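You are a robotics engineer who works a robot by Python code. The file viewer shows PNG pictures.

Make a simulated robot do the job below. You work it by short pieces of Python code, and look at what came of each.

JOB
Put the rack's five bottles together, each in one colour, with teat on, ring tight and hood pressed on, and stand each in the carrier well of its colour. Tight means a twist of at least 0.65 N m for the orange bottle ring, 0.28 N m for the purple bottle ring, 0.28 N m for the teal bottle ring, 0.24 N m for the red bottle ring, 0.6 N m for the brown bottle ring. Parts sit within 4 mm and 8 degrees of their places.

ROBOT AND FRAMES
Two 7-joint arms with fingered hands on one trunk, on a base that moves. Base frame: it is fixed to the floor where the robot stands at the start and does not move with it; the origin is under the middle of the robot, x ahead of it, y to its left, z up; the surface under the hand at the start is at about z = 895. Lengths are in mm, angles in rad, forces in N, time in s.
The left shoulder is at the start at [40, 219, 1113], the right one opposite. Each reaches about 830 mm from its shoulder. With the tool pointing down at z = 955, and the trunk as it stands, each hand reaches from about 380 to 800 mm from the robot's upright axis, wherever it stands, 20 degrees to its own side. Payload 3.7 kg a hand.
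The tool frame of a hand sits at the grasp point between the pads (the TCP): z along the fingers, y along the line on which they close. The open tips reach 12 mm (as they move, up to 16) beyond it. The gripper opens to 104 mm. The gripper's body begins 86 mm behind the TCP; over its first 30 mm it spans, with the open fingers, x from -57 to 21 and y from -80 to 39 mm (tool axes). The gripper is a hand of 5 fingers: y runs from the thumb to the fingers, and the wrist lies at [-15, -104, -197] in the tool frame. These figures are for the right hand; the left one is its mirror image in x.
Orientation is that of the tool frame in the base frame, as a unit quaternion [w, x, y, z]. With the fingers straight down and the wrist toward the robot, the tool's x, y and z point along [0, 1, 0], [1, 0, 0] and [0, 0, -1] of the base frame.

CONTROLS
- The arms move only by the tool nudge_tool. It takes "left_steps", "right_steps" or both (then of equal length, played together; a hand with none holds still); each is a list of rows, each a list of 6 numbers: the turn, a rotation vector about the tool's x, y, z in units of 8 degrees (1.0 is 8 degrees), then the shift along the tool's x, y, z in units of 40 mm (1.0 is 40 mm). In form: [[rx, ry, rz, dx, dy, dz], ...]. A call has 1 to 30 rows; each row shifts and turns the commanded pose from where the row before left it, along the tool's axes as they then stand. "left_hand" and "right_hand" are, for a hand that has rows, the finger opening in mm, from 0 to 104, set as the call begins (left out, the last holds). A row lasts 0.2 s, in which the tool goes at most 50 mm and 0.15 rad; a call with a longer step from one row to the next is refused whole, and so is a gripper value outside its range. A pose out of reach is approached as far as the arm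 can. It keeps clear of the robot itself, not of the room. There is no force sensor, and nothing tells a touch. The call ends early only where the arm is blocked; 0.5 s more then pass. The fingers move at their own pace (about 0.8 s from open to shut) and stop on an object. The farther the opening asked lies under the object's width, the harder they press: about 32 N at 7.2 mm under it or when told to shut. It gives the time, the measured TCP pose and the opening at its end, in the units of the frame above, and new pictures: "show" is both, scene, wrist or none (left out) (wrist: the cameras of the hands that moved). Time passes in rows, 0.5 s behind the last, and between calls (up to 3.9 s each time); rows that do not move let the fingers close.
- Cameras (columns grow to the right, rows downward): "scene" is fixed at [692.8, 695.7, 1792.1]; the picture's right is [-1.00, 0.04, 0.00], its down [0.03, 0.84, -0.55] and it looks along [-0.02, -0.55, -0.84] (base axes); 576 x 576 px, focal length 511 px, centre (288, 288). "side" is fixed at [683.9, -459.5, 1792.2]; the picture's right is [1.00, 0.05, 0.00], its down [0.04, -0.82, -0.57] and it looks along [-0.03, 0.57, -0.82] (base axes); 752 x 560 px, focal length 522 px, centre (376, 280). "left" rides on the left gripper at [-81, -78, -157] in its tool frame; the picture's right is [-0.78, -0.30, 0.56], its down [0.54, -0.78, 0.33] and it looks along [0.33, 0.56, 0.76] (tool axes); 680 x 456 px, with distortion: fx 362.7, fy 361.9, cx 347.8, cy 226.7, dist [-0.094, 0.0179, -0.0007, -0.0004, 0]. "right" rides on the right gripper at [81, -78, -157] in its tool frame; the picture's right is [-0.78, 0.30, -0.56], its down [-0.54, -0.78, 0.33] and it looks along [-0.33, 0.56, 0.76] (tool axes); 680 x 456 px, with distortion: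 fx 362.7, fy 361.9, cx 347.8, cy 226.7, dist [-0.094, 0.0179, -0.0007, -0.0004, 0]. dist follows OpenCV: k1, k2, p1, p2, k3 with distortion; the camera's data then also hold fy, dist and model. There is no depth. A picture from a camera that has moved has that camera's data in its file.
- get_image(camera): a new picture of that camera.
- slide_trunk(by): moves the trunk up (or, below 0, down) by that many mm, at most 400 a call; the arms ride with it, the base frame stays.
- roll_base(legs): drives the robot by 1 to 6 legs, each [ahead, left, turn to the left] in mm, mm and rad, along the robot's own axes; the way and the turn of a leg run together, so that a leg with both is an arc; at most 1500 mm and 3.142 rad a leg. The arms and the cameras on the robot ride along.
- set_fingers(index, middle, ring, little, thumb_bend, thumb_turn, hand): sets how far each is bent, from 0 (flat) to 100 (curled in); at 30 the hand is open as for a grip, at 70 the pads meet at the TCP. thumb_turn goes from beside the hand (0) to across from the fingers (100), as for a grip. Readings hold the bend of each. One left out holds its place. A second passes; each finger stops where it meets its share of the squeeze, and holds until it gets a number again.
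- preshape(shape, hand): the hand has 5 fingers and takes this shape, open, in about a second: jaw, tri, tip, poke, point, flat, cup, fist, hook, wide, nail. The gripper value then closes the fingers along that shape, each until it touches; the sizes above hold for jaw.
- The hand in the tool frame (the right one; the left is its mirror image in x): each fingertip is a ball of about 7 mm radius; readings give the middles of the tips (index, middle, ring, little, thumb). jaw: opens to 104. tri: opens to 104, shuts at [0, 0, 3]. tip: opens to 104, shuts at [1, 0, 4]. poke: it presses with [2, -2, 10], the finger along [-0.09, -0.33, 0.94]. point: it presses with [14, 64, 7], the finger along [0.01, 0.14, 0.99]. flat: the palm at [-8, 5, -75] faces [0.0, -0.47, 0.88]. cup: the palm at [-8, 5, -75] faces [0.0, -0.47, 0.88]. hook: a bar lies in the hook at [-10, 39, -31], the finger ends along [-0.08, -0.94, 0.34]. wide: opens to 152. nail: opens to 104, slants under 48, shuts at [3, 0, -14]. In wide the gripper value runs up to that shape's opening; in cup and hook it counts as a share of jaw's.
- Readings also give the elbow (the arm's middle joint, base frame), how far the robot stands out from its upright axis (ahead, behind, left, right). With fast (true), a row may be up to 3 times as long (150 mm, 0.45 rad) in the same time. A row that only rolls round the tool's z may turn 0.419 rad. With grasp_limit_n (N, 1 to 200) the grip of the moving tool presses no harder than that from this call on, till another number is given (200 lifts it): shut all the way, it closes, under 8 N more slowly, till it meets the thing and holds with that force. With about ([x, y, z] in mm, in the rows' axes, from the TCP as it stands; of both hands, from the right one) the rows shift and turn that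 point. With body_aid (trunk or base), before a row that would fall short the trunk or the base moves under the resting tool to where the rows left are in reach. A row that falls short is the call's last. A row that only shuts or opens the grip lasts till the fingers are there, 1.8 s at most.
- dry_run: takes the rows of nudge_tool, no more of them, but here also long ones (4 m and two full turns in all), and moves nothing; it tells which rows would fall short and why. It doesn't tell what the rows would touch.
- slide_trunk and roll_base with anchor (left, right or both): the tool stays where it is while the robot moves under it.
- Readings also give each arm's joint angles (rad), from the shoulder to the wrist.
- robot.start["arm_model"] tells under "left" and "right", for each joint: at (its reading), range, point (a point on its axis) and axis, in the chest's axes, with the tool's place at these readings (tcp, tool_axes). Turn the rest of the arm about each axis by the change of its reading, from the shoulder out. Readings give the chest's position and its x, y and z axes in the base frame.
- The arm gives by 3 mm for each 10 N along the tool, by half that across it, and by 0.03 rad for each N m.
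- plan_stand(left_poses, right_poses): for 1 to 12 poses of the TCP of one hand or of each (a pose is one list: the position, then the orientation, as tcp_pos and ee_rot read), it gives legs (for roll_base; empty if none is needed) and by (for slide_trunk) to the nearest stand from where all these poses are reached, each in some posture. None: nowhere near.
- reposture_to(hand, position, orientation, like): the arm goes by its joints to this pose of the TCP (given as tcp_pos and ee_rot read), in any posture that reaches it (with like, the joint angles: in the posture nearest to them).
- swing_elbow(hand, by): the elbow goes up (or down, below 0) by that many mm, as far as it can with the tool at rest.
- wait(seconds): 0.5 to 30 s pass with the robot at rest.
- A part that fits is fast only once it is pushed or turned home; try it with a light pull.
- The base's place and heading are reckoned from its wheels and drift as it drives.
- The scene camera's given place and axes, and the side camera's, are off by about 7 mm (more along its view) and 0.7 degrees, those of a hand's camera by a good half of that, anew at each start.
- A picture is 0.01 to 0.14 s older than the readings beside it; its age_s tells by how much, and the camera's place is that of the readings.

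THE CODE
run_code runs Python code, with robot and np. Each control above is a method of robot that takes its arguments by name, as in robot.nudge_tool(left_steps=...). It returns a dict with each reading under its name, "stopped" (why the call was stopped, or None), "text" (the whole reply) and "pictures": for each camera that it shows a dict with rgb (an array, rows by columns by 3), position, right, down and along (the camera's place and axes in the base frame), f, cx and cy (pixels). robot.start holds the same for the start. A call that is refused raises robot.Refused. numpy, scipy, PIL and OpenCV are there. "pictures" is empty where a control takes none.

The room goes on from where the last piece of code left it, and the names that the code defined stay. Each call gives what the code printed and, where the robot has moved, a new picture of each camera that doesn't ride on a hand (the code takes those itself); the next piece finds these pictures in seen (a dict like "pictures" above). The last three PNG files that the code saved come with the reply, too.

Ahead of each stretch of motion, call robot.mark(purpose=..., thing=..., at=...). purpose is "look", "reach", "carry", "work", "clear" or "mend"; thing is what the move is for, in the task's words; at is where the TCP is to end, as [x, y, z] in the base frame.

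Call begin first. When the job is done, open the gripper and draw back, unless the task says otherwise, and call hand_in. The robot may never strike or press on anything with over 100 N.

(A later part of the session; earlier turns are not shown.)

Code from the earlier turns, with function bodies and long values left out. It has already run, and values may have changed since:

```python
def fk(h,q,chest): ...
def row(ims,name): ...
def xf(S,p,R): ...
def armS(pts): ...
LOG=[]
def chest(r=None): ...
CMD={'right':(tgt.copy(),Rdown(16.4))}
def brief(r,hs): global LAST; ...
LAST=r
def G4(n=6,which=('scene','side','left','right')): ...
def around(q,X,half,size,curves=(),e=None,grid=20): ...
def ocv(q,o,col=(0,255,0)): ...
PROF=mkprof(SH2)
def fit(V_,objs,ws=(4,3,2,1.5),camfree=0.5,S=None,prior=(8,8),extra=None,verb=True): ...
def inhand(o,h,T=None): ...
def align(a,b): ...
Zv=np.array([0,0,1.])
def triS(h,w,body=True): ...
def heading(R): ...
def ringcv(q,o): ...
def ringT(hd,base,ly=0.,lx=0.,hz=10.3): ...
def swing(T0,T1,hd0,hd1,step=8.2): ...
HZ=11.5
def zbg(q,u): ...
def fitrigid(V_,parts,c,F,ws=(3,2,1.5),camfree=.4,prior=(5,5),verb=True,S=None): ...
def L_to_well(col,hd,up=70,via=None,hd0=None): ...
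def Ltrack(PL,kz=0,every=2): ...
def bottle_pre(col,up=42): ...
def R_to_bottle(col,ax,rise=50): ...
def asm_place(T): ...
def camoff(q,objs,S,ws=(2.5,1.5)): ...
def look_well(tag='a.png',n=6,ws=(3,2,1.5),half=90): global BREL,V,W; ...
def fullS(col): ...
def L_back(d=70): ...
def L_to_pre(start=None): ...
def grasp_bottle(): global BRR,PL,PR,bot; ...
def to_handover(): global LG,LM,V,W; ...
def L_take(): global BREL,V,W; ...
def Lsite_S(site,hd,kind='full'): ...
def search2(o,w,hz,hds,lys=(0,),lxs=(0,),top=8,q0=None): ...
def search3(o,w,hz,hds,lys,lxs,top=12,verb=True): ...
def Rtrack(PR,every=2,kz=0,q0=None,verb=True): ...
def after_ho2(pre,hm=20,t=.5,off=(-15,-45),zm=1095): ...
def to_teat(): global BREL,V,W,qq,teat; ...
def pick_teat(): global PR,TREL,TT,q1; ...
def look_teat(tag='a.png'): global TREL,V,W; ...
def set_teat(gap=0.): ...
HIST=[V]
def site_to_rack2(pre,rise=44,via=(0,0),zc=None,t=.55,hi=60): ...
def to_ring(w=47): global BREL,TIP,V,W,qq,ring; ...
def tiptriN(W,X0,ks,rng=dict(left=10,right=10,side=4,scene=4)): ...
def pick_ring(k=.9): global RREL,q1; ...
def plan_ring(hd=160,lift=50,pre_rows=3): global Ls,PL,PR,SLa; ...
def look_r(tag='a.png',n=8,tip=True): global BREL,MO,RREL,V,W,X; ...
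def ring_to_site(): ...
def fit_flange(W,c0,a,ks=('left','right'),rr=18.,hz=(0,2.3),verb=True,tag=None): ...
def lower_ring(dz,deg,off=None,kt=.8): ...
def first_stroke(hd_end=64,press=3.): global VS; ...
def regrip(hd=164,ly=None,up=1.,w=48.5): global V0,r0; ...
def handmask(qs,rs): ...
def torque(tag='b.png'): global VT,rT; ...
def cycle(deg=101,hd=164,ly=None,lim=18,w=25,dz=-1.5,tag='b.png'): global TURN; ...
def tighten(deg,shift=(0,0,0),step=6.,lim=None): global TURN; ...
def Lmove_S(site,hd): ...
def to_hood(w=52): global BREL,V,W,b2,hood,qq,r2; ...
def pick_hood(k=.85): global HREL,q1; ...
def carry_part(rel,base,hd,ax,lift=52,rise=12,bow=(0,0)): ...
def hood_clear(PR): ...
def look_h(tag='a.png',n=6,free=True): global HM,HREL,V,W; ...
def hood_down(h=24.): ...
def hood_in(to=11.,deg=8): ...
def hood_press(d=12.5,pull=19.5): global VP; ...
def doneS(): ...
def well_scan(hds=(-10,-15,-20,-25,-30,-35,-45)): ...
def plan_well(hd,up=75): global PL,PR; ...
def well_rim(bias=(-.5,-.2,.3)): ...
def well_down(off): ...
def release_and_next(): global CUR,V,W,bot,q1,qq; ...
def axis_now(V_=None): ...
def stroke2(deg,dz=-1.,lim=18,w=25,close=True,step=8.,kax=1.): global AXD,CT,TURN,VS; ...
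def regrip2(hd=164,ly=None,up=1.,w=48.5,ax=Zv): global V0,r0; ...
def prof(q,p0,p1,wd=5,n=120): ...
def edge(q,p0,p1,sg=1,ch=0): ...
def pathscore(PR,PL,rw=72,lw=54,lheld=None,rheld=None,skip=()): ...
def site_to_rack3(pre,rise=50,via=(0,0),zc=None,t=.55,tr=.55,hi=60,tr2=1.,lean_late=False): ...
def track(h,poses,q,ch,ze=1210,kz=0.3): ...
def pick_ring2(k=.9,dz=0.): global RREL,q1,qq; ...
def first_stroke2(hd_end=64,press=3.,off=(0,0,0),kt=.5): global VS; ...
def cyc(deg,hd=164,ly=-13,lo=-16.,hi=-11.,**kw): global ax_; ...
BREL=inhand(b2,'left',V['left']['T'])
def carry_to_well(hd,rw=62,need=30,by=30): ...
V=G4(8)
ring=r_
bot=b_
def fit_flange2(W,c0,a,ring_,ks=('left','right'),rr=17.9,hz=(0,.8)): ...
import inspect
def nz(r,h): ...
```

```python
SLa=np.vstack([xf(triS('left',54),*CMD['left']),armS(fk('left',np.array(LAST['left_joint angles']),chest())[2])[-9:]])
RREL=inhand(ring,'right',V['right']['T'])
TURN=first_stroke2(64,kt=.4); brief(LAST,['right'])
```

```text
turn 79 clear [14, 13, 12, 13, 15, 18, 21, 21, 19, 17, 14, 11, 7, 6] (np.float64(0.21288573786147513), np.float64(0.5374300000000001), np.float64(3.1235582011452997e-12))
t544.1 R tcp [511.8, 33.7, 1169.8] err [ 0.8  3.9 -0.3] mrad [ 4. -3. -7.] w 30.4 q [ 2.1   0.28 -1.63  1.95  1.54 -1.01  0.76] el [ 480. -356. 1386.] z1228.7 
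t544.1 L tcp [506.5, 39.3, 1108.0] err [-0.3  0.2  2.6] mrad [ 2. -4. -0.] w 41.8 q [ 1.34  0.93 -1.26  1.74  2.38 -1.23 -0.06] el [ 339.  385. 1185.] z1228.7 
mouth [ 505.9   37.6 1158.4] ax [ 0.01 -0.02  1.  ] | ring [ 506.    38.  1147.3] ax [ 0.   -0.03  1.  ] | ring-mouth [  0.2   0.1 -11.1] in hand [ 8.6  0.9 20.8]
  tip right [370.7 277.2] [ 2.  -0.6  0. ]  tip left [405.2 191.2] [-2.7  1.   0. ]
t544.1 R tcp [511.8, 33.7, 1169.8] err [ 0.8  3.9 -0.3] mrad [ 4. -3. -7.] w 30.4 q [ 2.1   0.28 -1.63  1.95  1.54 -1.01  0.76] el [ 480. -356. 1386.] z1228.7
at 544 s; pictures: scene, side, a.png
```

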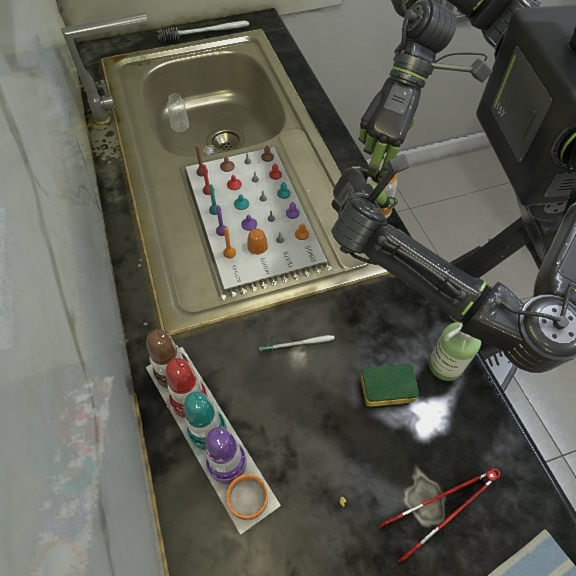

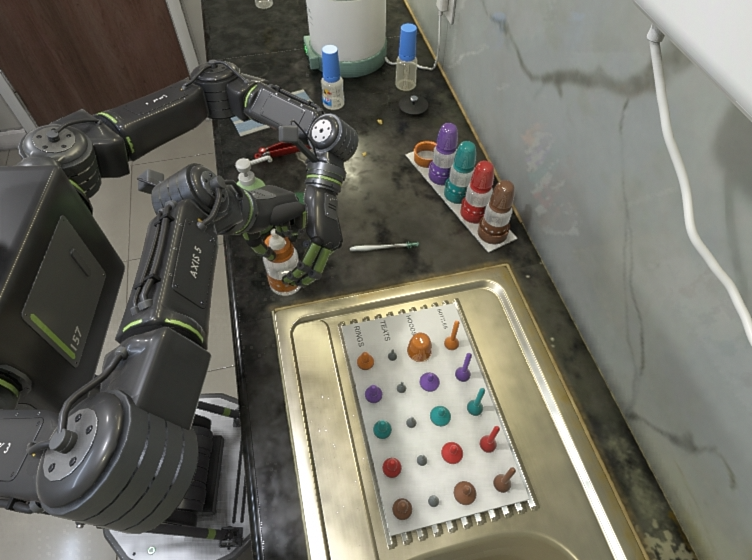

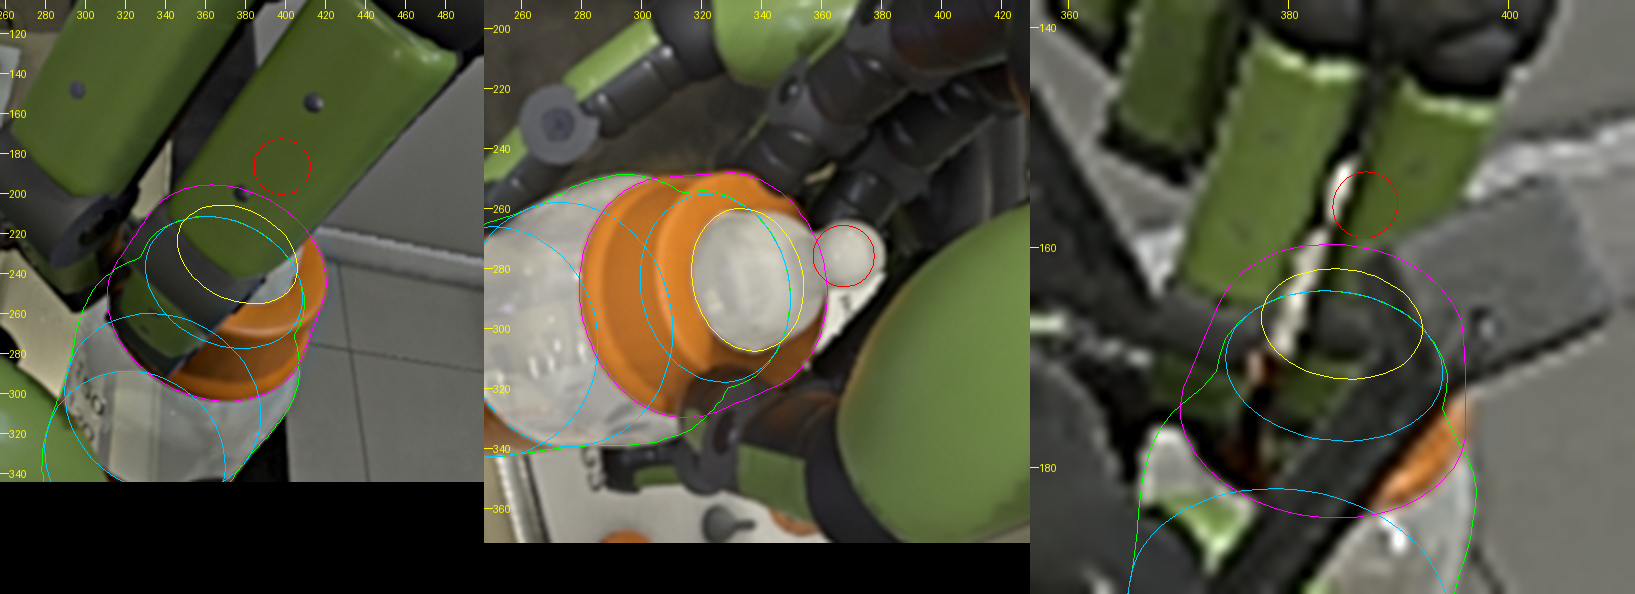

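```python
AX=np.array([506.1,33.7,1149.8])
ax_=Zv+(bot['F'][:,2]-Zv)*.7; ax_/=np.linalg.norm(ax_)
p,R=CMD['right']; T0=(p+[0,0,1.],R); T1=ringT(164,AX,-13,0,HZ)
R1=align(Zv,ax_)@T1[1]; c=T1[0]+T1[1]@np.array([.3,.1,3.6]); T1=(c-R1@np.array([.3,.1,3.6]),R1)
PR=[T0]*2+swing(T0,T1,heading(R),164,step=8.2)
print(PROF['ring'] if 'ring' in PROF else PROF.keys())
e=np.array([.3,3.4,-2.]); rc=ring['c']+[0,0,1.2]; a=bot['F'][:,2]
for T in PR:
    S_=xf(triS('right',48.5,body=False),T[0]+e,T[1])[:45]
    d=S_[:,:3]-rc; h=d@a; r=np.linalg.norm(d-np.outer(h,a),axis=1)
    # ring as cylinder r=20.5 (h 0..8), r=18 (8..20)
    def dc(R_,h0,h1): return np.hypot(np.maximum(r-R_,0),np.maximum(0,np.maximum(h0-h,h-h1)))-S_[:,3]
    print(round(heading(T[1])),T[0].round(1),'ring',min(dc(20,0,6).min(),dc(18,6,20).min()).round(1),'teat',dc(6,20,52).min().round(1))
```

```text
[[23.16  0.  ]
 [19.84 18.35]
 [19.16 19.53]
 [17.87 20.  ]]
64 [ 511.    29.8 1171.1] ring 3.7 teat 16.1
64 [ 511.    29.8 1171.1] ring 3.7 teat 16.1
68 [ 510.6   30.1 1170.6] ring 3.4 teat 15.9
76 [ 509.8   30.7 1169.6] ring 3.0 teat 15.8
83 [ 508.9   31.2 1168.5] ring 3.0 teat 16.2
91 [ 508.1   31.8 1167.4] ring 2.7 teat 16.9
99 [ 507.3   32.3 1166.4] ring 2.6 teat 18.0
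106 [ 506.4   32.9 1165.3] ring 2.9 teat 19.1
114 [ 506.1   33.1 1164.9] ring 3.2 teat 19.4
122 [ 506.1   33.1 1164.9] ring 3.3 teat 19.4
129 [ 506.1   33.1 1164.9] ring 3.4 teat 19.4
137 [ 506.1   33.1 1164.9] ring 3.6 teat 19.4
145 [ 506.1   33.1 1164.9] ring 3.7 teat 19.5
152 [ 506.1   33.1 1164.9] ring 3.9 teat 19.6
160 [ 506.1   33.1 1164.9] ring 4.1 teat 19.6
164 [ 506.1   33.1 1164.9] ring 4.2 teat 19.7
at 544 s; pictures: none, as the robot has not moved
```

```python
cyc(100,lo=-12.6,hi=-10.2,dz=-1.3,kax=.6); brief(LAST,['right'])
```

```text
clear [3, 3, 5, 10, 13, 14, 15, 17, 19, 19, 16, 13, 9, 6, 4, 3] end off 0.0 0.0
t547.6 R tcp [504.4, 36.5, 1163.9] err [-1.7  3.4 -1. ] mrad [-0. -6. -6.] w 48.9 q [ 1.69  0.1  -1.29  1.35  2.25 -1.57 -1.46] el [ 520. -294. 1272.] z1225.8 
   free: ring [ 506.6   38.3 1148.1] ax [ 0.03 -0.02  1.  ] ring-mouth [  0.    0.1 -11.6] in hand [-0.2 -1.7  4.2]
   clear [8, 10, 12, 14, 17, 19, 21, 19, 17, 14, 12, 11, 9, 6] [0.21 0.43 0.  ] CT [-0.1 -1.2  4.2] axis [ 0.01 -0.01  1.  ]
t548.9 R tcp [504.9, 36.5, 1164.0] err [-1.2  3.4 -0.9] mrad [-1. -4. -6.] w 36.5 q [ 1.69  0.1  -1.29  1.35  2.25 -1.58 -1.46] el [ 520. -297. 1269.] z1225.8 
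   tips [8.6, 23.5, 4.2] [-7.6, 24.4, 3.2] [-0.3, -25.1, 3.1] [57.0, 57.0, 98.0, 99.0, 56.0, 100.0]
t552.1 R tcp [508.0, 39.5, 1162.8] err [ 0.9  4.  -0.8] mrad [-1. -4. -6.] w 34.3 q [ 2.17  0.2  -1.69  1.95  1.5  -1.03  0.81] el [ 471. -332. 1405.] z1228.4 
t552.1 L tcp [506.8, 39.9, 1107.7] err [0.  0.8 2.3] mrad [ 1.  0. -0.] w 42.1 q [ 1.34  0.92 -1.27  1.74  2.38 -1.23 -0.06] el [ 338.  384. 1185.] z1228.4 
   turned 179 heading 64
left n 223 inl 151 rot mrad [ 2.2  4.1 -1.9] shift [ 0.1 -0.  -1.1]
   TWIST ~ 0.06 N m; R wrist -6 L wrist 0 thumb x 0.5
t552.1 R tcp [508.0, 39.5, 1162.8] err [ 0.9  4.  -0.8] mrad [-1. -4. -6.] w 34.3 q [ 2.17  0.2  -1.69  1.95  1.5  -1.03  0.81] el [ 471. -332. 1405.] z1228.4
at 552 s; pictures: scene, side, b.png
```

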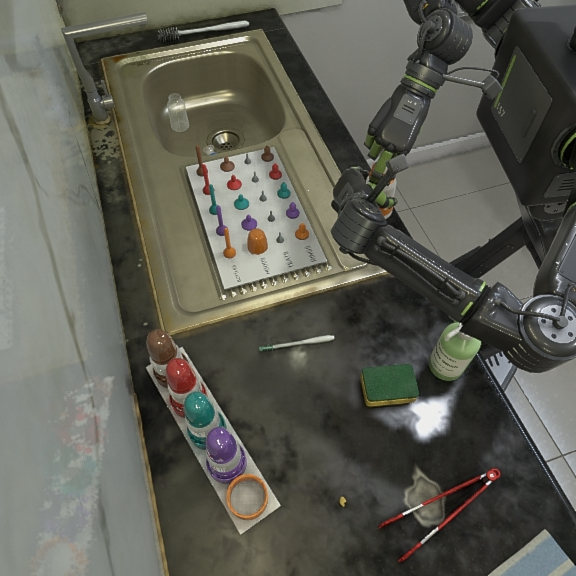

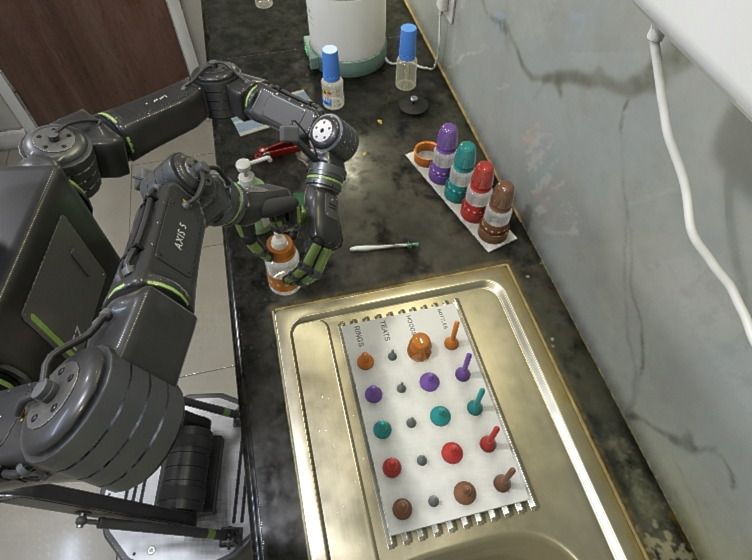

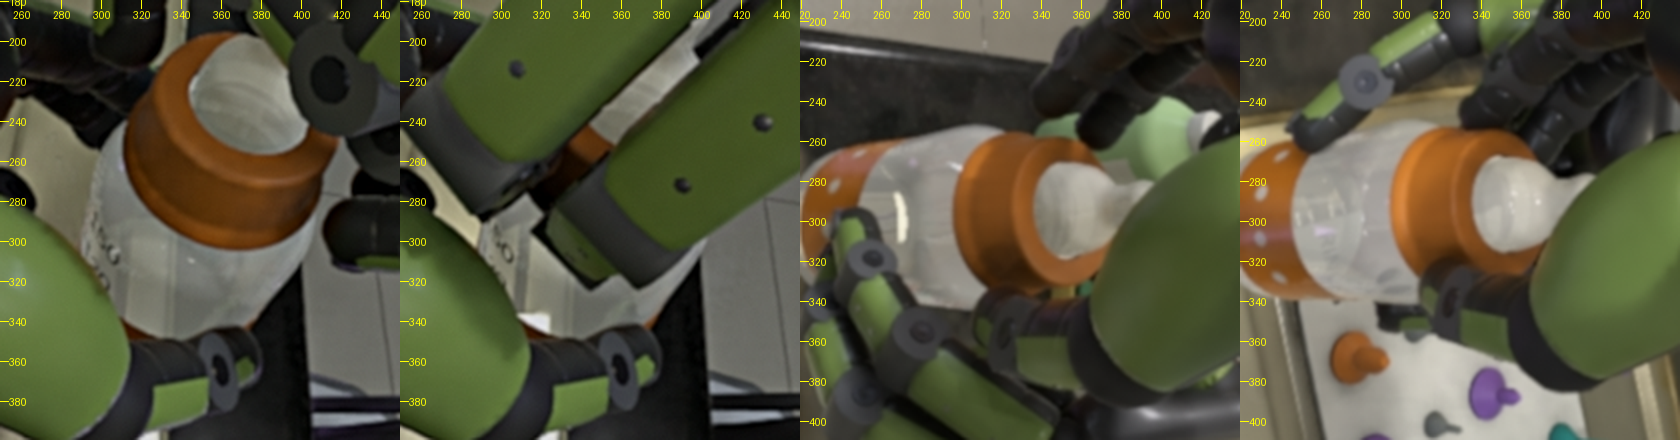

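```python
AX[2]-=.3; print(AX)
cyc(100,lo=-13.7,hi=-11.4,dz=-1.3,kax=.6); brief(LAST,['right'])
```

```text
[ 507.09   33.81 1148.08]
   clear [4, 4, 6, 8, 9, 11, 13, 15, 18, 17, 14, 11, 7, 4, 2, 1] end off 0.0 0.0
t555.5 R tcp [508.8, 36.9, 1160.8] err [ 1.7  3.6 -2.4] mrad [ -3.   2. -10.] w 48.7 q [ 1.68  0.1  -1.3   1.33  2.26 -1.58 -1.47] el [ 520. -293. 1267.] z1228.8 
   free: ring [ 507.4   39.4 1147.2] ax [ 0.04 -0.01  1.  ] ring-mouth [ -0.1   0.  -12.9] in hand [-1.3  0.8  3. ]
   clear [6, 8, 10, 13, 16, 18, 21, 19, 17, 14, 12, 11, 10, 8] [0.21 0.43 0.  ] CT [-1.   0.6  3. ] axis [ 0.02 -0.    1.  ]
t556.6 R tcp [508.7, 36.7, 1160.8] err [ 1.6  3.4 -2.4] mrad [ -5.   1. -13.] w 36.5 q [ 1.68  0.1  -1.3   1.33  2.26 -1.58 -1.47] el [ 520. -293. 1267.] z1228.8 
   tips [9.0, 25.5, 3.8] [-9.4, 26.2, 3.4] [-0.1, -25.1, 3.7] [56.0, 56.0, 99.0, 100.0, 56.0, 100.0]
t559.9 R tcp [504.5, 38.7, 1160.8] err [-0.7  3.5 -1.1] mrad [-2. -1. -8.] w 34.3 q [ 2.22  0.19 -1.73  1.95  1.53 -0.99  0.81] el [ 462. -328. 1415.] z1227.8 
t559.9 L tcp [507.0, 39.6, 1108.0] err [0.2 0.5 2.6] mrad [-1. -1. -1.] w 41.7 q [ 1.34  0.92 -1.26  1.74  2.38 -1.23 -0.06] el [ 336.  381. 1186.] z1227.8 
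   turned 279 heading 64
left n 260 inl 186 rot mrad [ 1.5  0.8 -0.6] shift [-0.1 -0.6 -0.6]
   TWIST ~ 0.02 N m; R wrist -8 L wrist -1 thumb x 1.1
t559.9 R tcp [504.5, 38.7, 1160.8] err [-0.7  3.5 -1.1] mrad [-2. -1. -8.] w 34.3 q [ 2.22  0.19 -1.73  1.95  1.53 -0.99  0.81] el [ 462. -328. 1415.] z1227.8
at 560 s; pictures: scene, side, b.png
```

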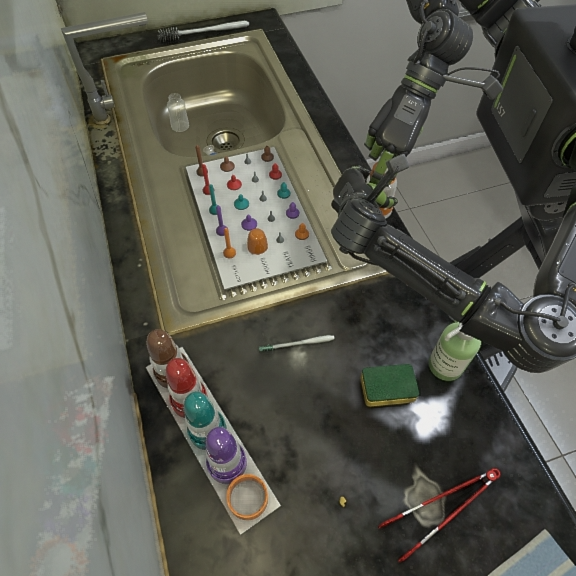

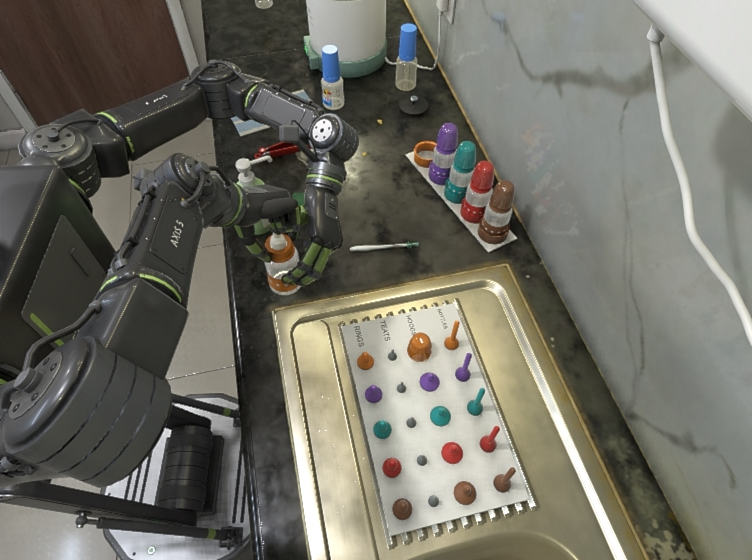

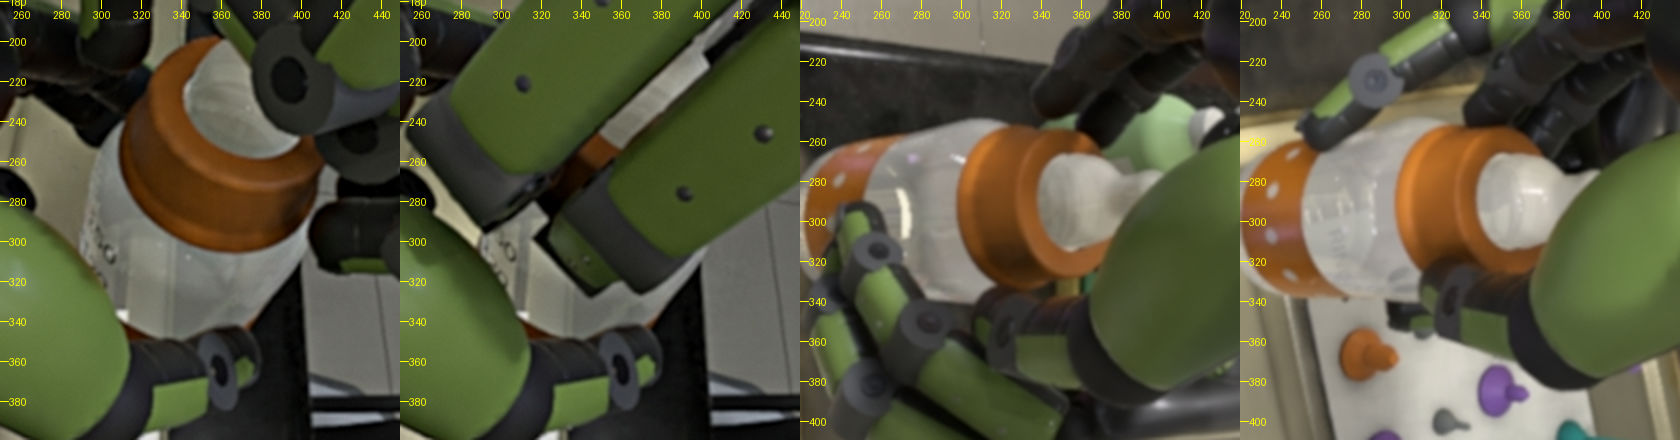

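```python
AX[2]-=.1; print(AX)
cyc(98,hd=162,lo=-14.9,hi=-12.6,dz=-1.2,kax=.6); brief(LAST,['right'])
```

```text
[ 507.     34.66 1147.29]
   clear [6, 6, 7, 7, 9, 11, 13, 15, 18, 14, 11, 8, 4, 2, 1] end off 0.0 0.0
t563.4 R tcp [507.7, 36.7, 1161.2] err [ 0.7  2.6 -1.2] mrad [-2. -0. -5.] w 48.1 q [ 1.7   0.11 -1.33  1.34  2.28 -1.55 -1.45] el [ 519. -298. 1272.] z1226.7 
   free: ring [ 507.3   38.1 1146.5] ax [ 0.04 -0.01  1.  ] ring-mouth [  0.   -0.1 -14.2] in hand [-0.2 -1.   2.6]
   clear [6, 8, 10, 12, 15, 17, 19, 17, 15, 12, 10, 9, 8, 5] [0.21 0.46 0.  ] CT [-0.2 -0.6  2.7] axis [ 0.02 -0.    1.  ]
t564.5 R tcp [507.9, 36.8, 1161.0] err [ 0.9  2.7 -1.4] mrad [ -5.  -2. -13.] w 34.1 q [ 1.7   0.11 -1.33  1.34  2.28 -1.55 -1.44] el [ 519. -298. 1272.] z1226.7 
   tips [9.7, 23.1, 3.9] [-9.1, 25.3, 4.4] [0.2, -26.3, 3.4] [57.0, 56.0, 98.0, 99.0, 57.0, 100.0]
t567.8 R tcp [509.3, 38.5, 1159.0] err [ 1.9  3.  -2.2] mrad [-1. -2. -7.] w 33.1 q [ 2.25  0.19 -1.77  1.94  1.56 -0.94  0.8 ] el [ 460. -328. 1423.] z1227.0 
t567.8 L tcp [508.6, 39.1, 1107.6] err [1.8 0.  2.2] mrad [ 4.  4. -2.] w 42.3 q [ 1.34  0.92 -1.27  1.73  2.38 -1.23 -0.05] el [ 340.  382. 1188.] z1227.0 
   turned 377 heading 64
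left n 218 inl 149 rot mrad [ 4.3  3.8 -0.4] shift [ 0.7 -0.6 -1.2]
   TWIST ~ 0.01 N m; R wrist -7 L wrist -2 thumb x 0.2
t567.8 R tcp [509.3, 38.5, 1159.0] err [ 1.9  3.  -2.2] mrad [-1. -2. -7.] w 33.1 q [ 2.25  0.19 -1.77  1.94  1.56 -0.94  0.8 ] el [ 460. -328. 1423.] z1227.0
at 568 s; pictures: scene, side, b.png
```

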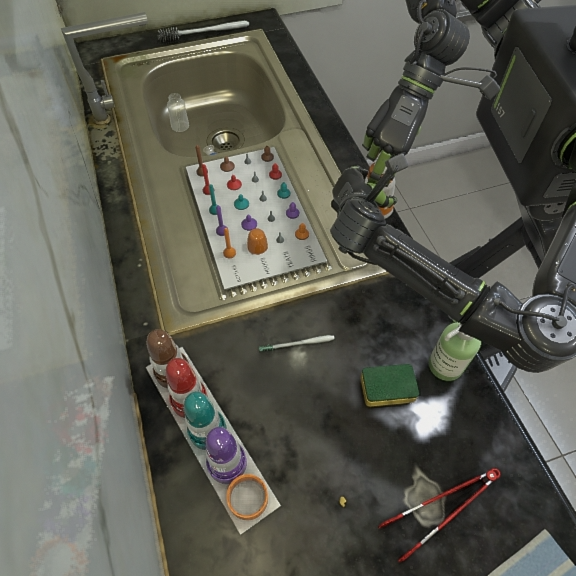

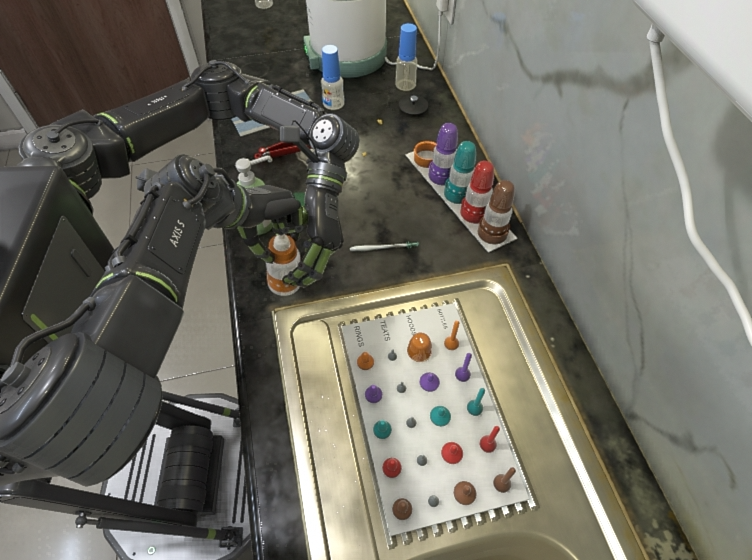

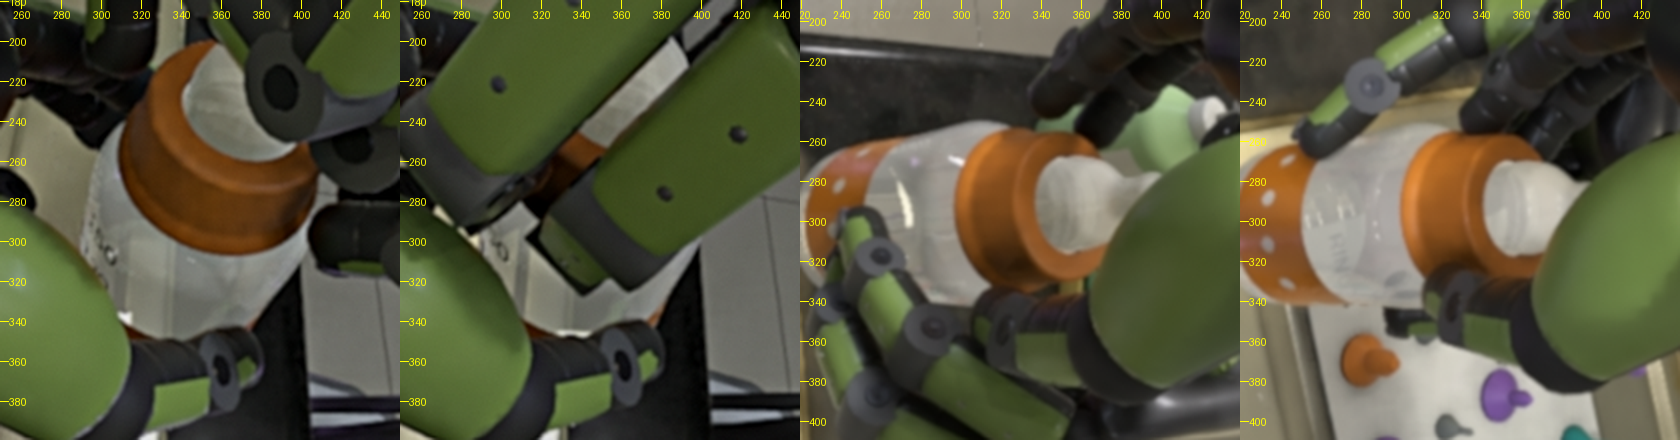

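```python
print(AX)
cyc(52,hd=158,ly=-6,lo=-16.3,hi=-13.7,dz=-.6,lim=200,w=18,kax=.9); brief(LAST,['right'])
```

```text
[ 507.57   34.67 1146.66]
   clear [3, 3, 5, 6, 7, 9, 11, 13, 16, 15, 11, 8, 5, 2, 1] end off 0.0 0.0
t571.3 R tcp [507.3, 39.5, 1160.5] err [-0.4  5.  -1.3] mrad [-6.  0. -2.] w 48.1 q [ 1.71  0.05 -1.34  1.25  2.28 -1.61 -1.35] el [ 518. -276. 1278.] z1230.9 
   free: ring [ 507.4   41.  1145.4] ax [0.06 0.01 1.  ] ring-mouth [ -0.1   0.3 -15.1] in hand [-1.5 -1.   3.5]
   clear [6, 8, 11, 13, 16, 19, 16, 15] [0.16 0.4  0.  ] CT [-1.1 -0.7  3.5] axis [0.05 0.02 1.  ]
t572.4 R tcp [507.8, 39.0, 1160.5] err [ 0.1  4.5 -1.3] mrad [-9. -2. -7.] w 30.6 q [ 1.71  0.05 -1.34  1.25  2.28 -1.61 -1.35] el [ 518. -276. 1279.] z1230.9 
   tips [9.1, 24.2, 3.8] [-10.0, 25.4, 4.6] [-0.5, -25.6, 3.3] [57.0, 56.0, 98.0, 99.0, 56.0, 100.0]
t574.4 R tcp [508.5, 40.4, 1158.7] err [ 1.2  4.4 -2.5] mrad [ 2.  1. -6.] w 29.3 q [ 1.9   0.28 -1.54  1.7   2.04 -1.02 -0.36] el [ 504. -350. 1329.] z1227.0 
t574.4 L tcp [507.0, 40.8, 1107.9] err [0.2 1.7 2.5] mrad [-0. -2. -4.] w 41.6 q [ 1.34  0.92 -1.26  1.74  2.38 -1.23 -0.06] el [ 340.  385. 1186.] z1227.0 
   turned 429 heading 106
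left n 267 inl 144 rot mrad [-1.3  2.3 -2.9] shift [0.8 0.4 0.4]
   TWIST ~ 0.1 N m; R wrist -6 L wrist -4 thumb x -2.9
t574.4 R tcp [508.5, 40.4, 1158.7] err [ 1.2  4.4 -2.5] mrad [ 2.  1. -6.] w 29.3 q [ 1.9   0.28 -1.54  1.7   2.04 -1.02 -0.36] el [ 504. -350. 1329.] z1227.0
at 574 s; pictures: scene, side, b.png
```

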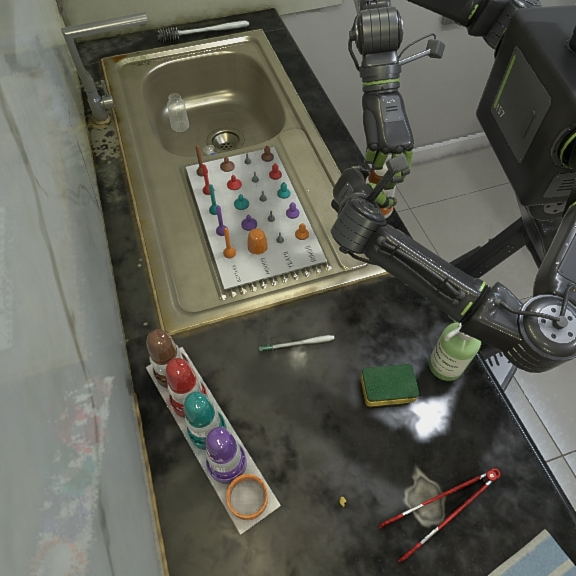

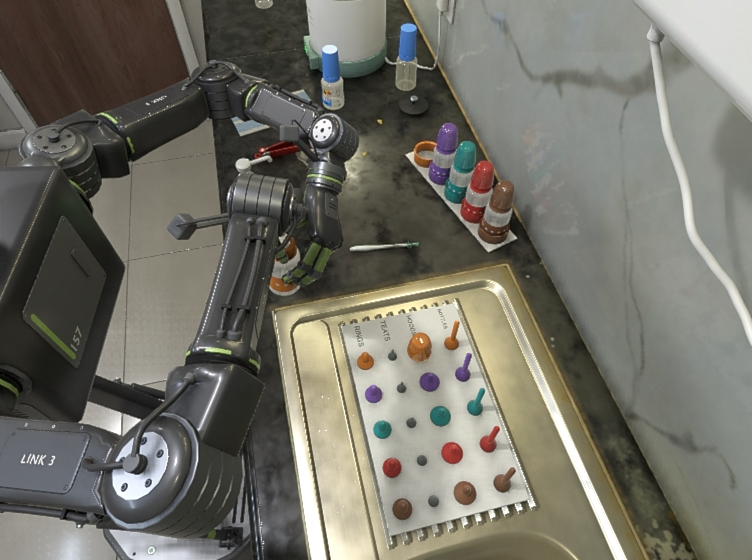

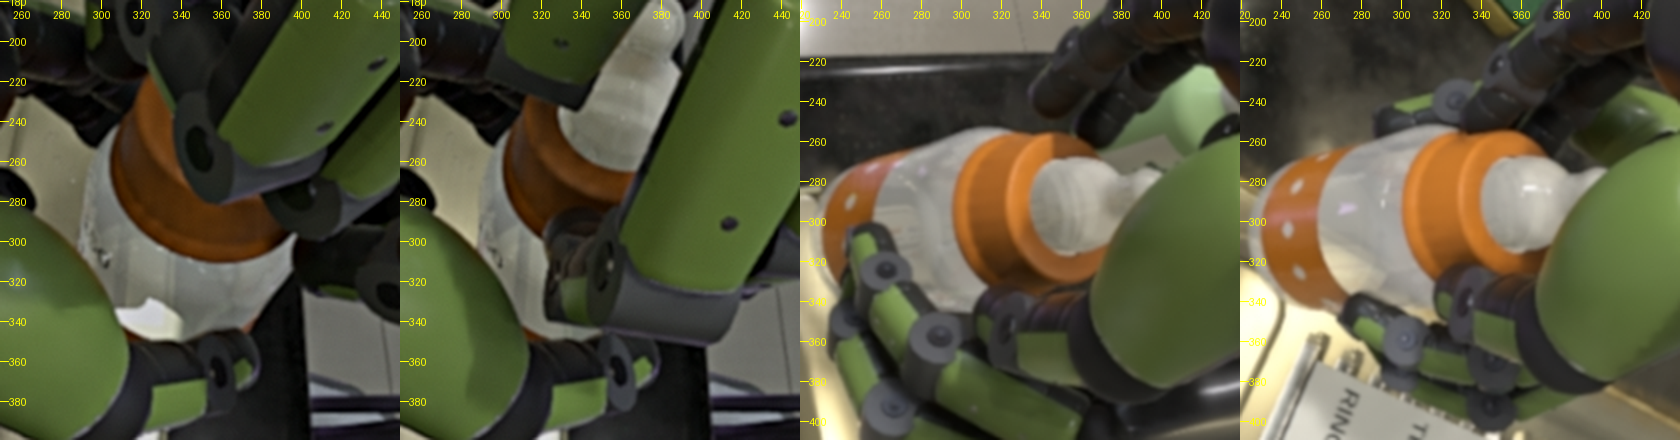

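```python
stroke2(24,dz=0,lim=200,close=False,step=6.); brief(LAST,['right']); print(LAST['right_fingertips'],LAST['left_fingertips'])
```

```text
clear [14, 11, 9, 8, 7] [0.15 0.68 0.  ] CT [-1.1 -0.7  3.5] axis [0.05 0.02 1.  ]
t575.9 R tcp [507.8, 40.8, 1159.5] err [ 0.3  4.1 -1.6] mrad [6. 2. 5.] w 26.5 q [ 2.09  0.27 -1.69  1.83  1.85 -0.88  0.22] el [ 481. -350. 1383.] z1227.4 
t575.9 L tcp [507.3, 39.9, 1108.2] err [0.5 0.8 2.8] mrad [ -4.   1. -19.] w 42.6 q [ 1.34  0.92 -1.26  1.73  2.39 -1.24 -0.07] el [ 341.  382. 1187.] z1227.4 
   turned 453 heading 82
left n 248 inl 140 rot mrad [ -2.8   0.7 -16.1] shift [ 0.8 -0.2  0.3]
   TWIST ~ 0.54 N m; R wrist 5 L wrist -19 thumb x -7.7
t575.9 R tcp [507.8, 40.8, 1159.5] err [ 0.3  4.1 -1.6] mrad [6. 2. 5.] w 26.5 q [ 2.09  0.27 -1.69  1.83  1.85 -0.88  0.22] el [ 481. -350. 1383.] z1227.4 
[[9.7, 20.5, 3.1], [-7.5, 26.1, 4.9], [-25.1, -3.5, -66.1], [-37.1, -6.3, -70.1], [-7.7, -24.7, 2.0]] [[-9.6, 30.0, 4.0], [8.8, 31.2, 4.7], [24.9, -4.2, -65.3], [36.9, -6.3, -70.8], [1.7, -30.1, 1.5]]
at 576 s; pictures: scene, side, b.png
```

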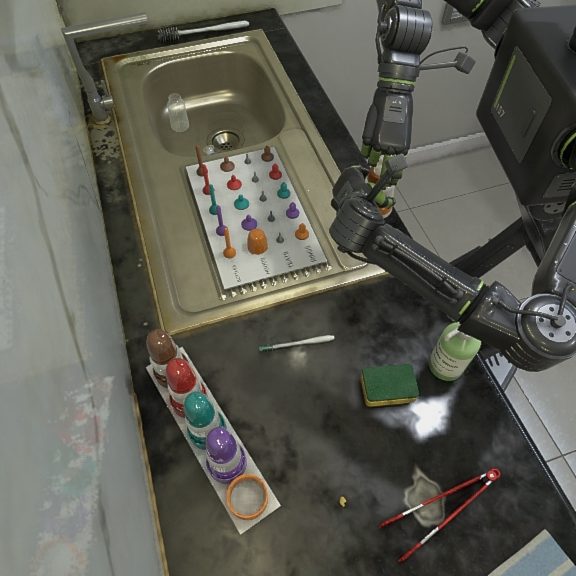

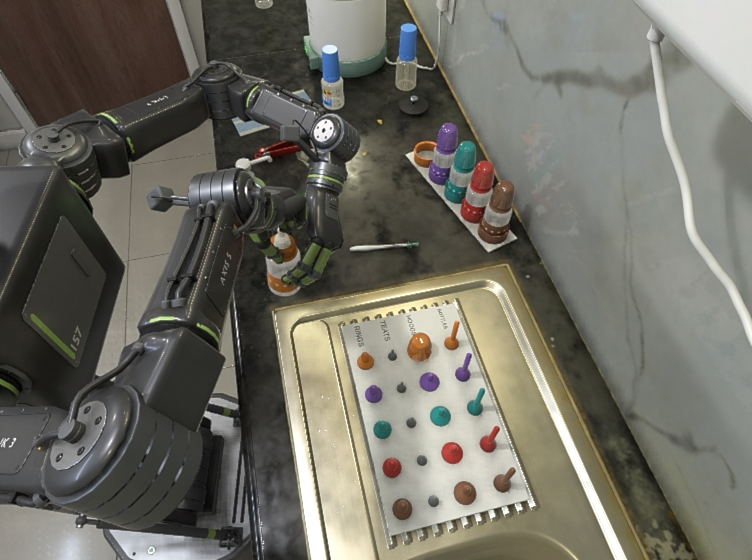

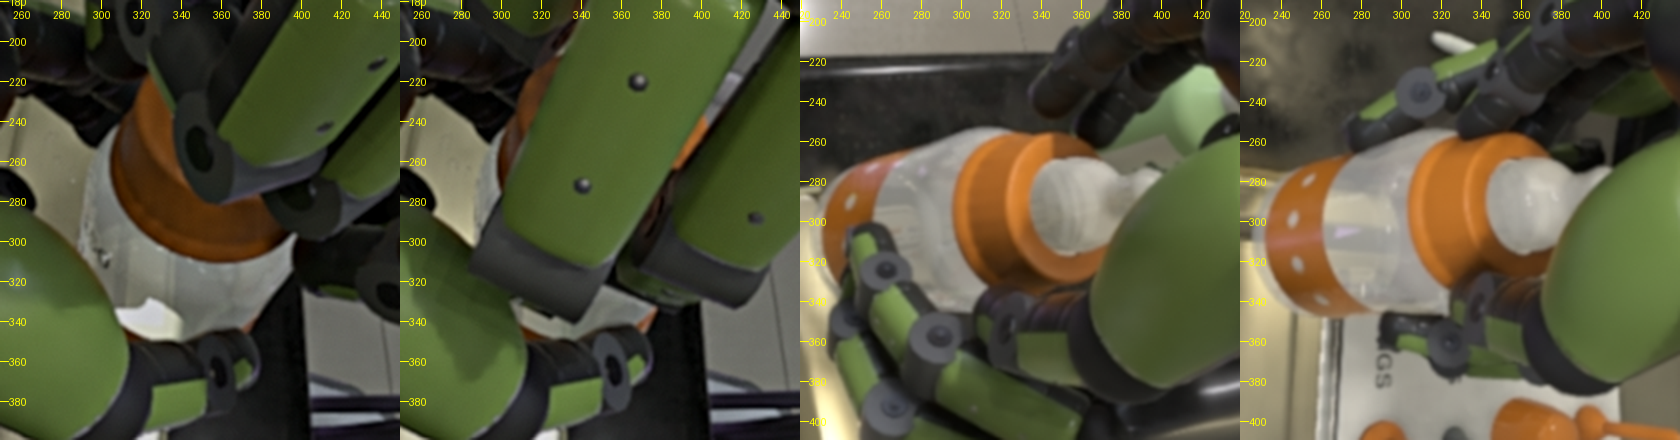

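```python
print(AX)
cyc(36,hd=142,ly=-6,lo=-17,hi=-14.4,dz=-.3,lim=200,w=18,kax=.9,step=7.2); brief(LAST,['right']); print(LAST['right_fingertips'],LAST['left_fingertips'])
```

```text
[ 508.41   35.33 1145.85]
   clear [4, 4, 5, 7, 10, 12, 15, 13, 10, 7, 6] end off 0.0 0.0
t578.6 R tcp [509.8, 38.5, 1158.3] err [ 1.2  3.3 -2.7] mrad [-4.  0. -8.] w 49.5 q [ 1.74  0.14 -1.38  1.39  2.26 -1.42 -1.09] el [ 517. -308. 1286.] z1227.0 
   free: ring [ 509.1   41.8 1144.3] ax [0.09 0.04 1.  ] ring-mouth [ -0.1   0.6 -16.1] in hand [-3.   1.   2.6]
   clear [10, 13, 15, 18, 15, 14] [0.16 0.54 0.  ] CT [-2.2  0.7  2.6] axis [0.08 0.04 1.  ]
t579.7 R tcp [508.5, 37.0, 1159.6] err [-0.1  1.8 -1.4] mrad [-4.  0. -8.] w 30.6 q [ 1.74  0.14 -1.39  1.39  2.26 -1.42 -1.09] el [ 517. -308. 1286.] z1227.0 
   tips [9.8, 23.7, 4.0] [-9.7, 25.6, 3.9] [0.6, -22.8, 3.7] [57.0, 56.0, 98.0, 100.0, 57.0, 100.0]
t581.4 R tcp [506.6, 39.9, 1157.5] err [-0.7  3.6 -3.2] mrad [ 2.  2. 13.] w 26.7 q [ 1.9   0.26 -1.54  1.68  2.07 -1.05 -0.39] el [ 504. -348. 1330.] z1227.4 
t581.4 L tcp [507.1, 39.9, 1109.8] err [0.3 0.8 4.4] mrad [ -4.  -6. -20.] w 42.1 q [ 1.34  0.92 -1.26  1.73  2.39 -1.24 -0.07] el [ 340.  382. 1185.] z1227.4 
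   turned 489 heading 106
left n 258 inl 184 rot mrad [ -3.   -5.1 -19.5] shift [-0.4 -0.9  0.2]
   TWIST ~ 0.65 N m; R wrist 13 L wrist -20 thumb x -9.5
t581.4 R tcp [506.6, 39.9, 1157.5] err [-0.7  3.6 -3.2] mrad [ 2.  2. 13.] w 26.7 q [ 1.9   0.26 -1.54  1.68  2.07 -1.05 -0.39] el [ 504. -348. 1330.] z1227.4 
[[9.9, 19.0, 2.8], [-6.2, 26.7, 3.7], [-24.8, -5.1, -64.4], [-36.3, -5.8, -71.0], [-9.5, -23.9, 2.0]] [[-8.5, 28.7, 4.4], [8.2, 32.2, 4.9], [24.9, -4.2, -65.3], [36.9, -6.3, -70.8], [3.5, -29.6, 1.3]]
at 581 s; pictures: scene, side, b.png
```

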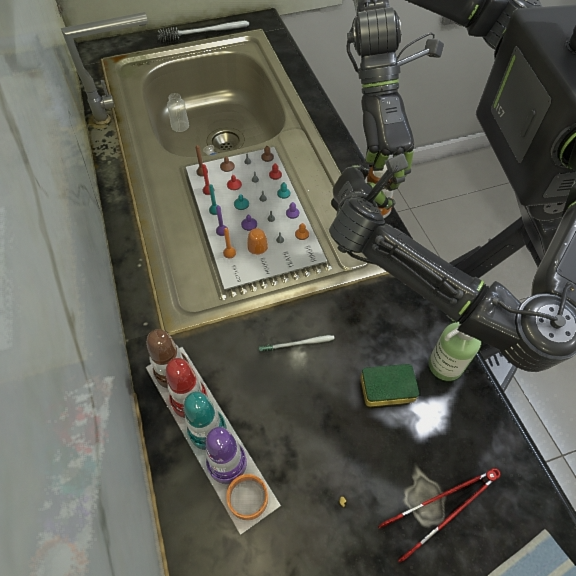

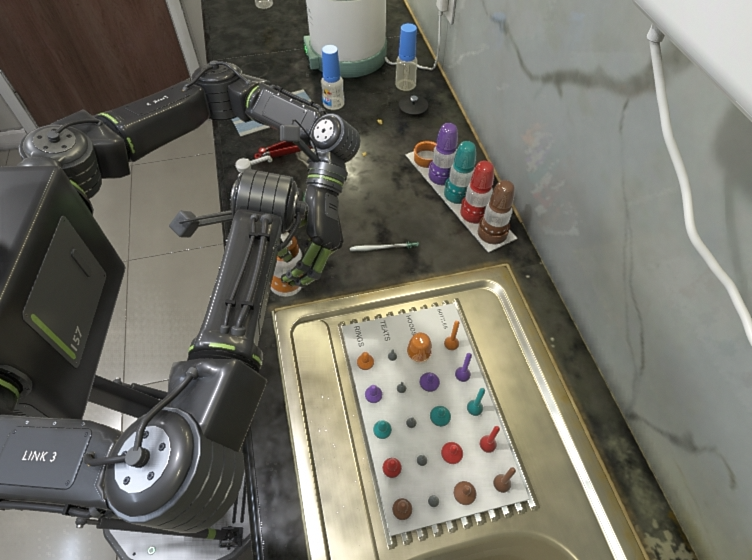

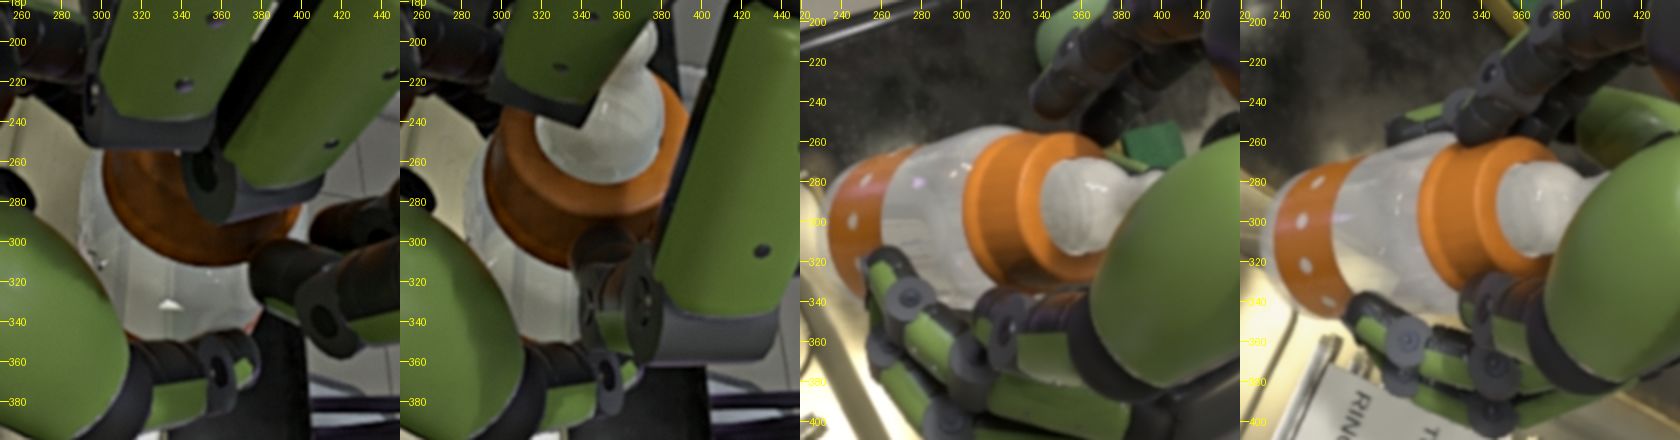

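```python
import copy
V=G4(6)
rg=copy.deepcopy(ring); bt=copy.deepcopy(bot)
rg['prior']=(5,6); bt['prior']=(4,6); rg.pop('teat',None); rg['nohole']=True; bt['hr']=(0,84)
W=fit(V,[rg,bt],ws=(6,4,3,2,1.5),camfree=.4,verb=False); a=bt['F'][:,2]
print('ring',rg['c'].round(1),rg['F'][:,2].round(3),'bot',bt['c'].round(1),a.round(3),'in hand',(V['right']['T'][1].T@(rg['c']+a*HZ-V['right']['T'][0])).round(1))
print('bottle in L',inhand(bt,'left',V['left']['T'])[0].round(1),inhand(bt,'left',V['left']['T'])[1][:,2].round(3),'before',BREL[0].round(1),BREL[1][:,2].round(3))
row([around(W[k],rg['c']+[0,0,-15],75,600,ocv(W[k],bt)+ringcv(W[k],rg),e=e_) for k,e_ in(('left',1.5),('right',1.),('side',1.))],'a.png')
```

```text
ring [ 512.9   44.3 1143.1] [0.06 0.04 1.  ] bot [ 503.5   34.7 1065.6] [0.09 0.05 0.99] in hand [-8.3  2.2  3.3]
bottle in L [30.8  2.1 32.2] [-0.71 -0.   -0.71] before [37.9  0.5 33.3] [-0.78 -0.01 -0.63]
at 581 s; pictures: a.png
```

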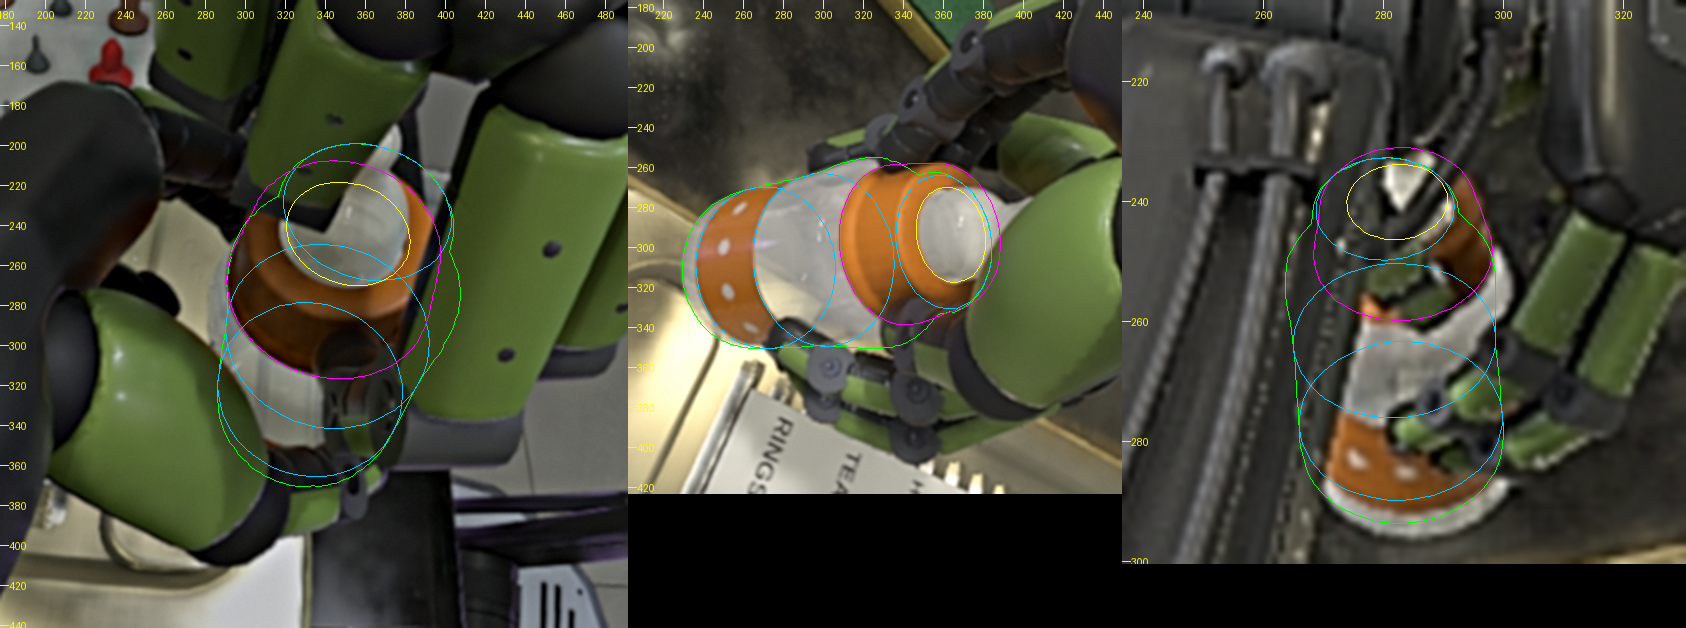

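```python
def rigid_now(V_,c0=None,ax0=None,tag='a.png',hgt=85.7,prior=None):
    rg_=copy.deepcopy(ring); bt_=copy.deepcopy(bot); rg_.pop('teat',None); rg_['nohole']=True; bt_['hr']=(0,84); rg_.pop('hr',None)
    ax0=np.array(ax0,float); ax0/=np.linalg.norm(ax0); F0=align(Zv,ax0)
    W_=fitrigid(V_,[(bt_,0),(rg_,hgt)],np.array(c0)-ax0*hgt,F0)
    a=bt_['F'][:,2]; print('ring',rg_['c'].round(1),'in R',(V_['right']['T'][1].T@(rg_['c']+a*HZ-V_['right']['T'][0])).round(1),'in L',inhand(bt_,'left',V_['left']['T'])[0].round(1),inhand(bt_,'left',V_['left']['T'])[1][:,2].round(3))
    if tag: row([around(W_[k],rg_['c']+[0,0,-25],75,600,ocv(W_[k],bt_)+ringcv(W_[k],rg_),e=e_) for k,e_ in(('left',1.5),('right',1.),('side',1.))],tag)
    return rg_,bt_
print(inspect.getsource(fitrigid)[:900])
rg,bt=rigid_now(V,rg['c'],(.11,.08,1))
```

```text
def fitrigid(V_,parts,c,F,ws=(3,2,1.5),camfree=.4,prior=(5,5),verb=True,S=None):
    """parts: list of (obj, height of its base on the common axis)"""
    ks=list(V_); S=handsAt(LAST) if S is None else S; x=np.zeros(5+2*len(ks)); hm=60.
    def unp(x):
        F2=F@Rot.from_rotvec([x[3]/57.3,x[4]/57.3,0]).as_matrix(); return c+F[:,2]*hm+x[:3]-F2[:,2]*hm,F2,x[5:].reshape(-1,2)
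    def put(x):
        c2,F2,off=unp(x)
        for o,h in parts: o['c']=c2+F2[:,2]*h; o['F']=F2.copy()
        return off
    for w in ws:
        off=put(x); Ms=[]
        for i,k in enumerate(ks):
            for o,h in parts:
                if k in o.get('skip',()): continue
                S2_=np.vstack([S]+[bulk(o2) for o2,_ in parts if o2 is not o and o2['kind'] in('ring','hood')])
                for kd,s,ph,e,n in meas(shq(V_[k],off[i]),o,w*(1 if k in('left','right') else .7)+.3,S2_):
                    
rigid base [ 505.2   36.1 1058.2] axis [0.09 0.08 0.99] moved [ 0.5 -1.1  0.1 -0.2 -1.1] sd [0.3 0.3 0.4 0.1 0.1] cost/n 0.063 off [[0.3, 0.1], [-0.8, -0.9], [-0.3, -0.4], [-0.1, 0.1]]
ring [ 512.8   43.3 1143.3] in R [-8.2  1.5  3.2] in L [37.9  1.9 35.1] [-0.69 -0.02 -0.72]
at 581 s; pictures: a.png
```

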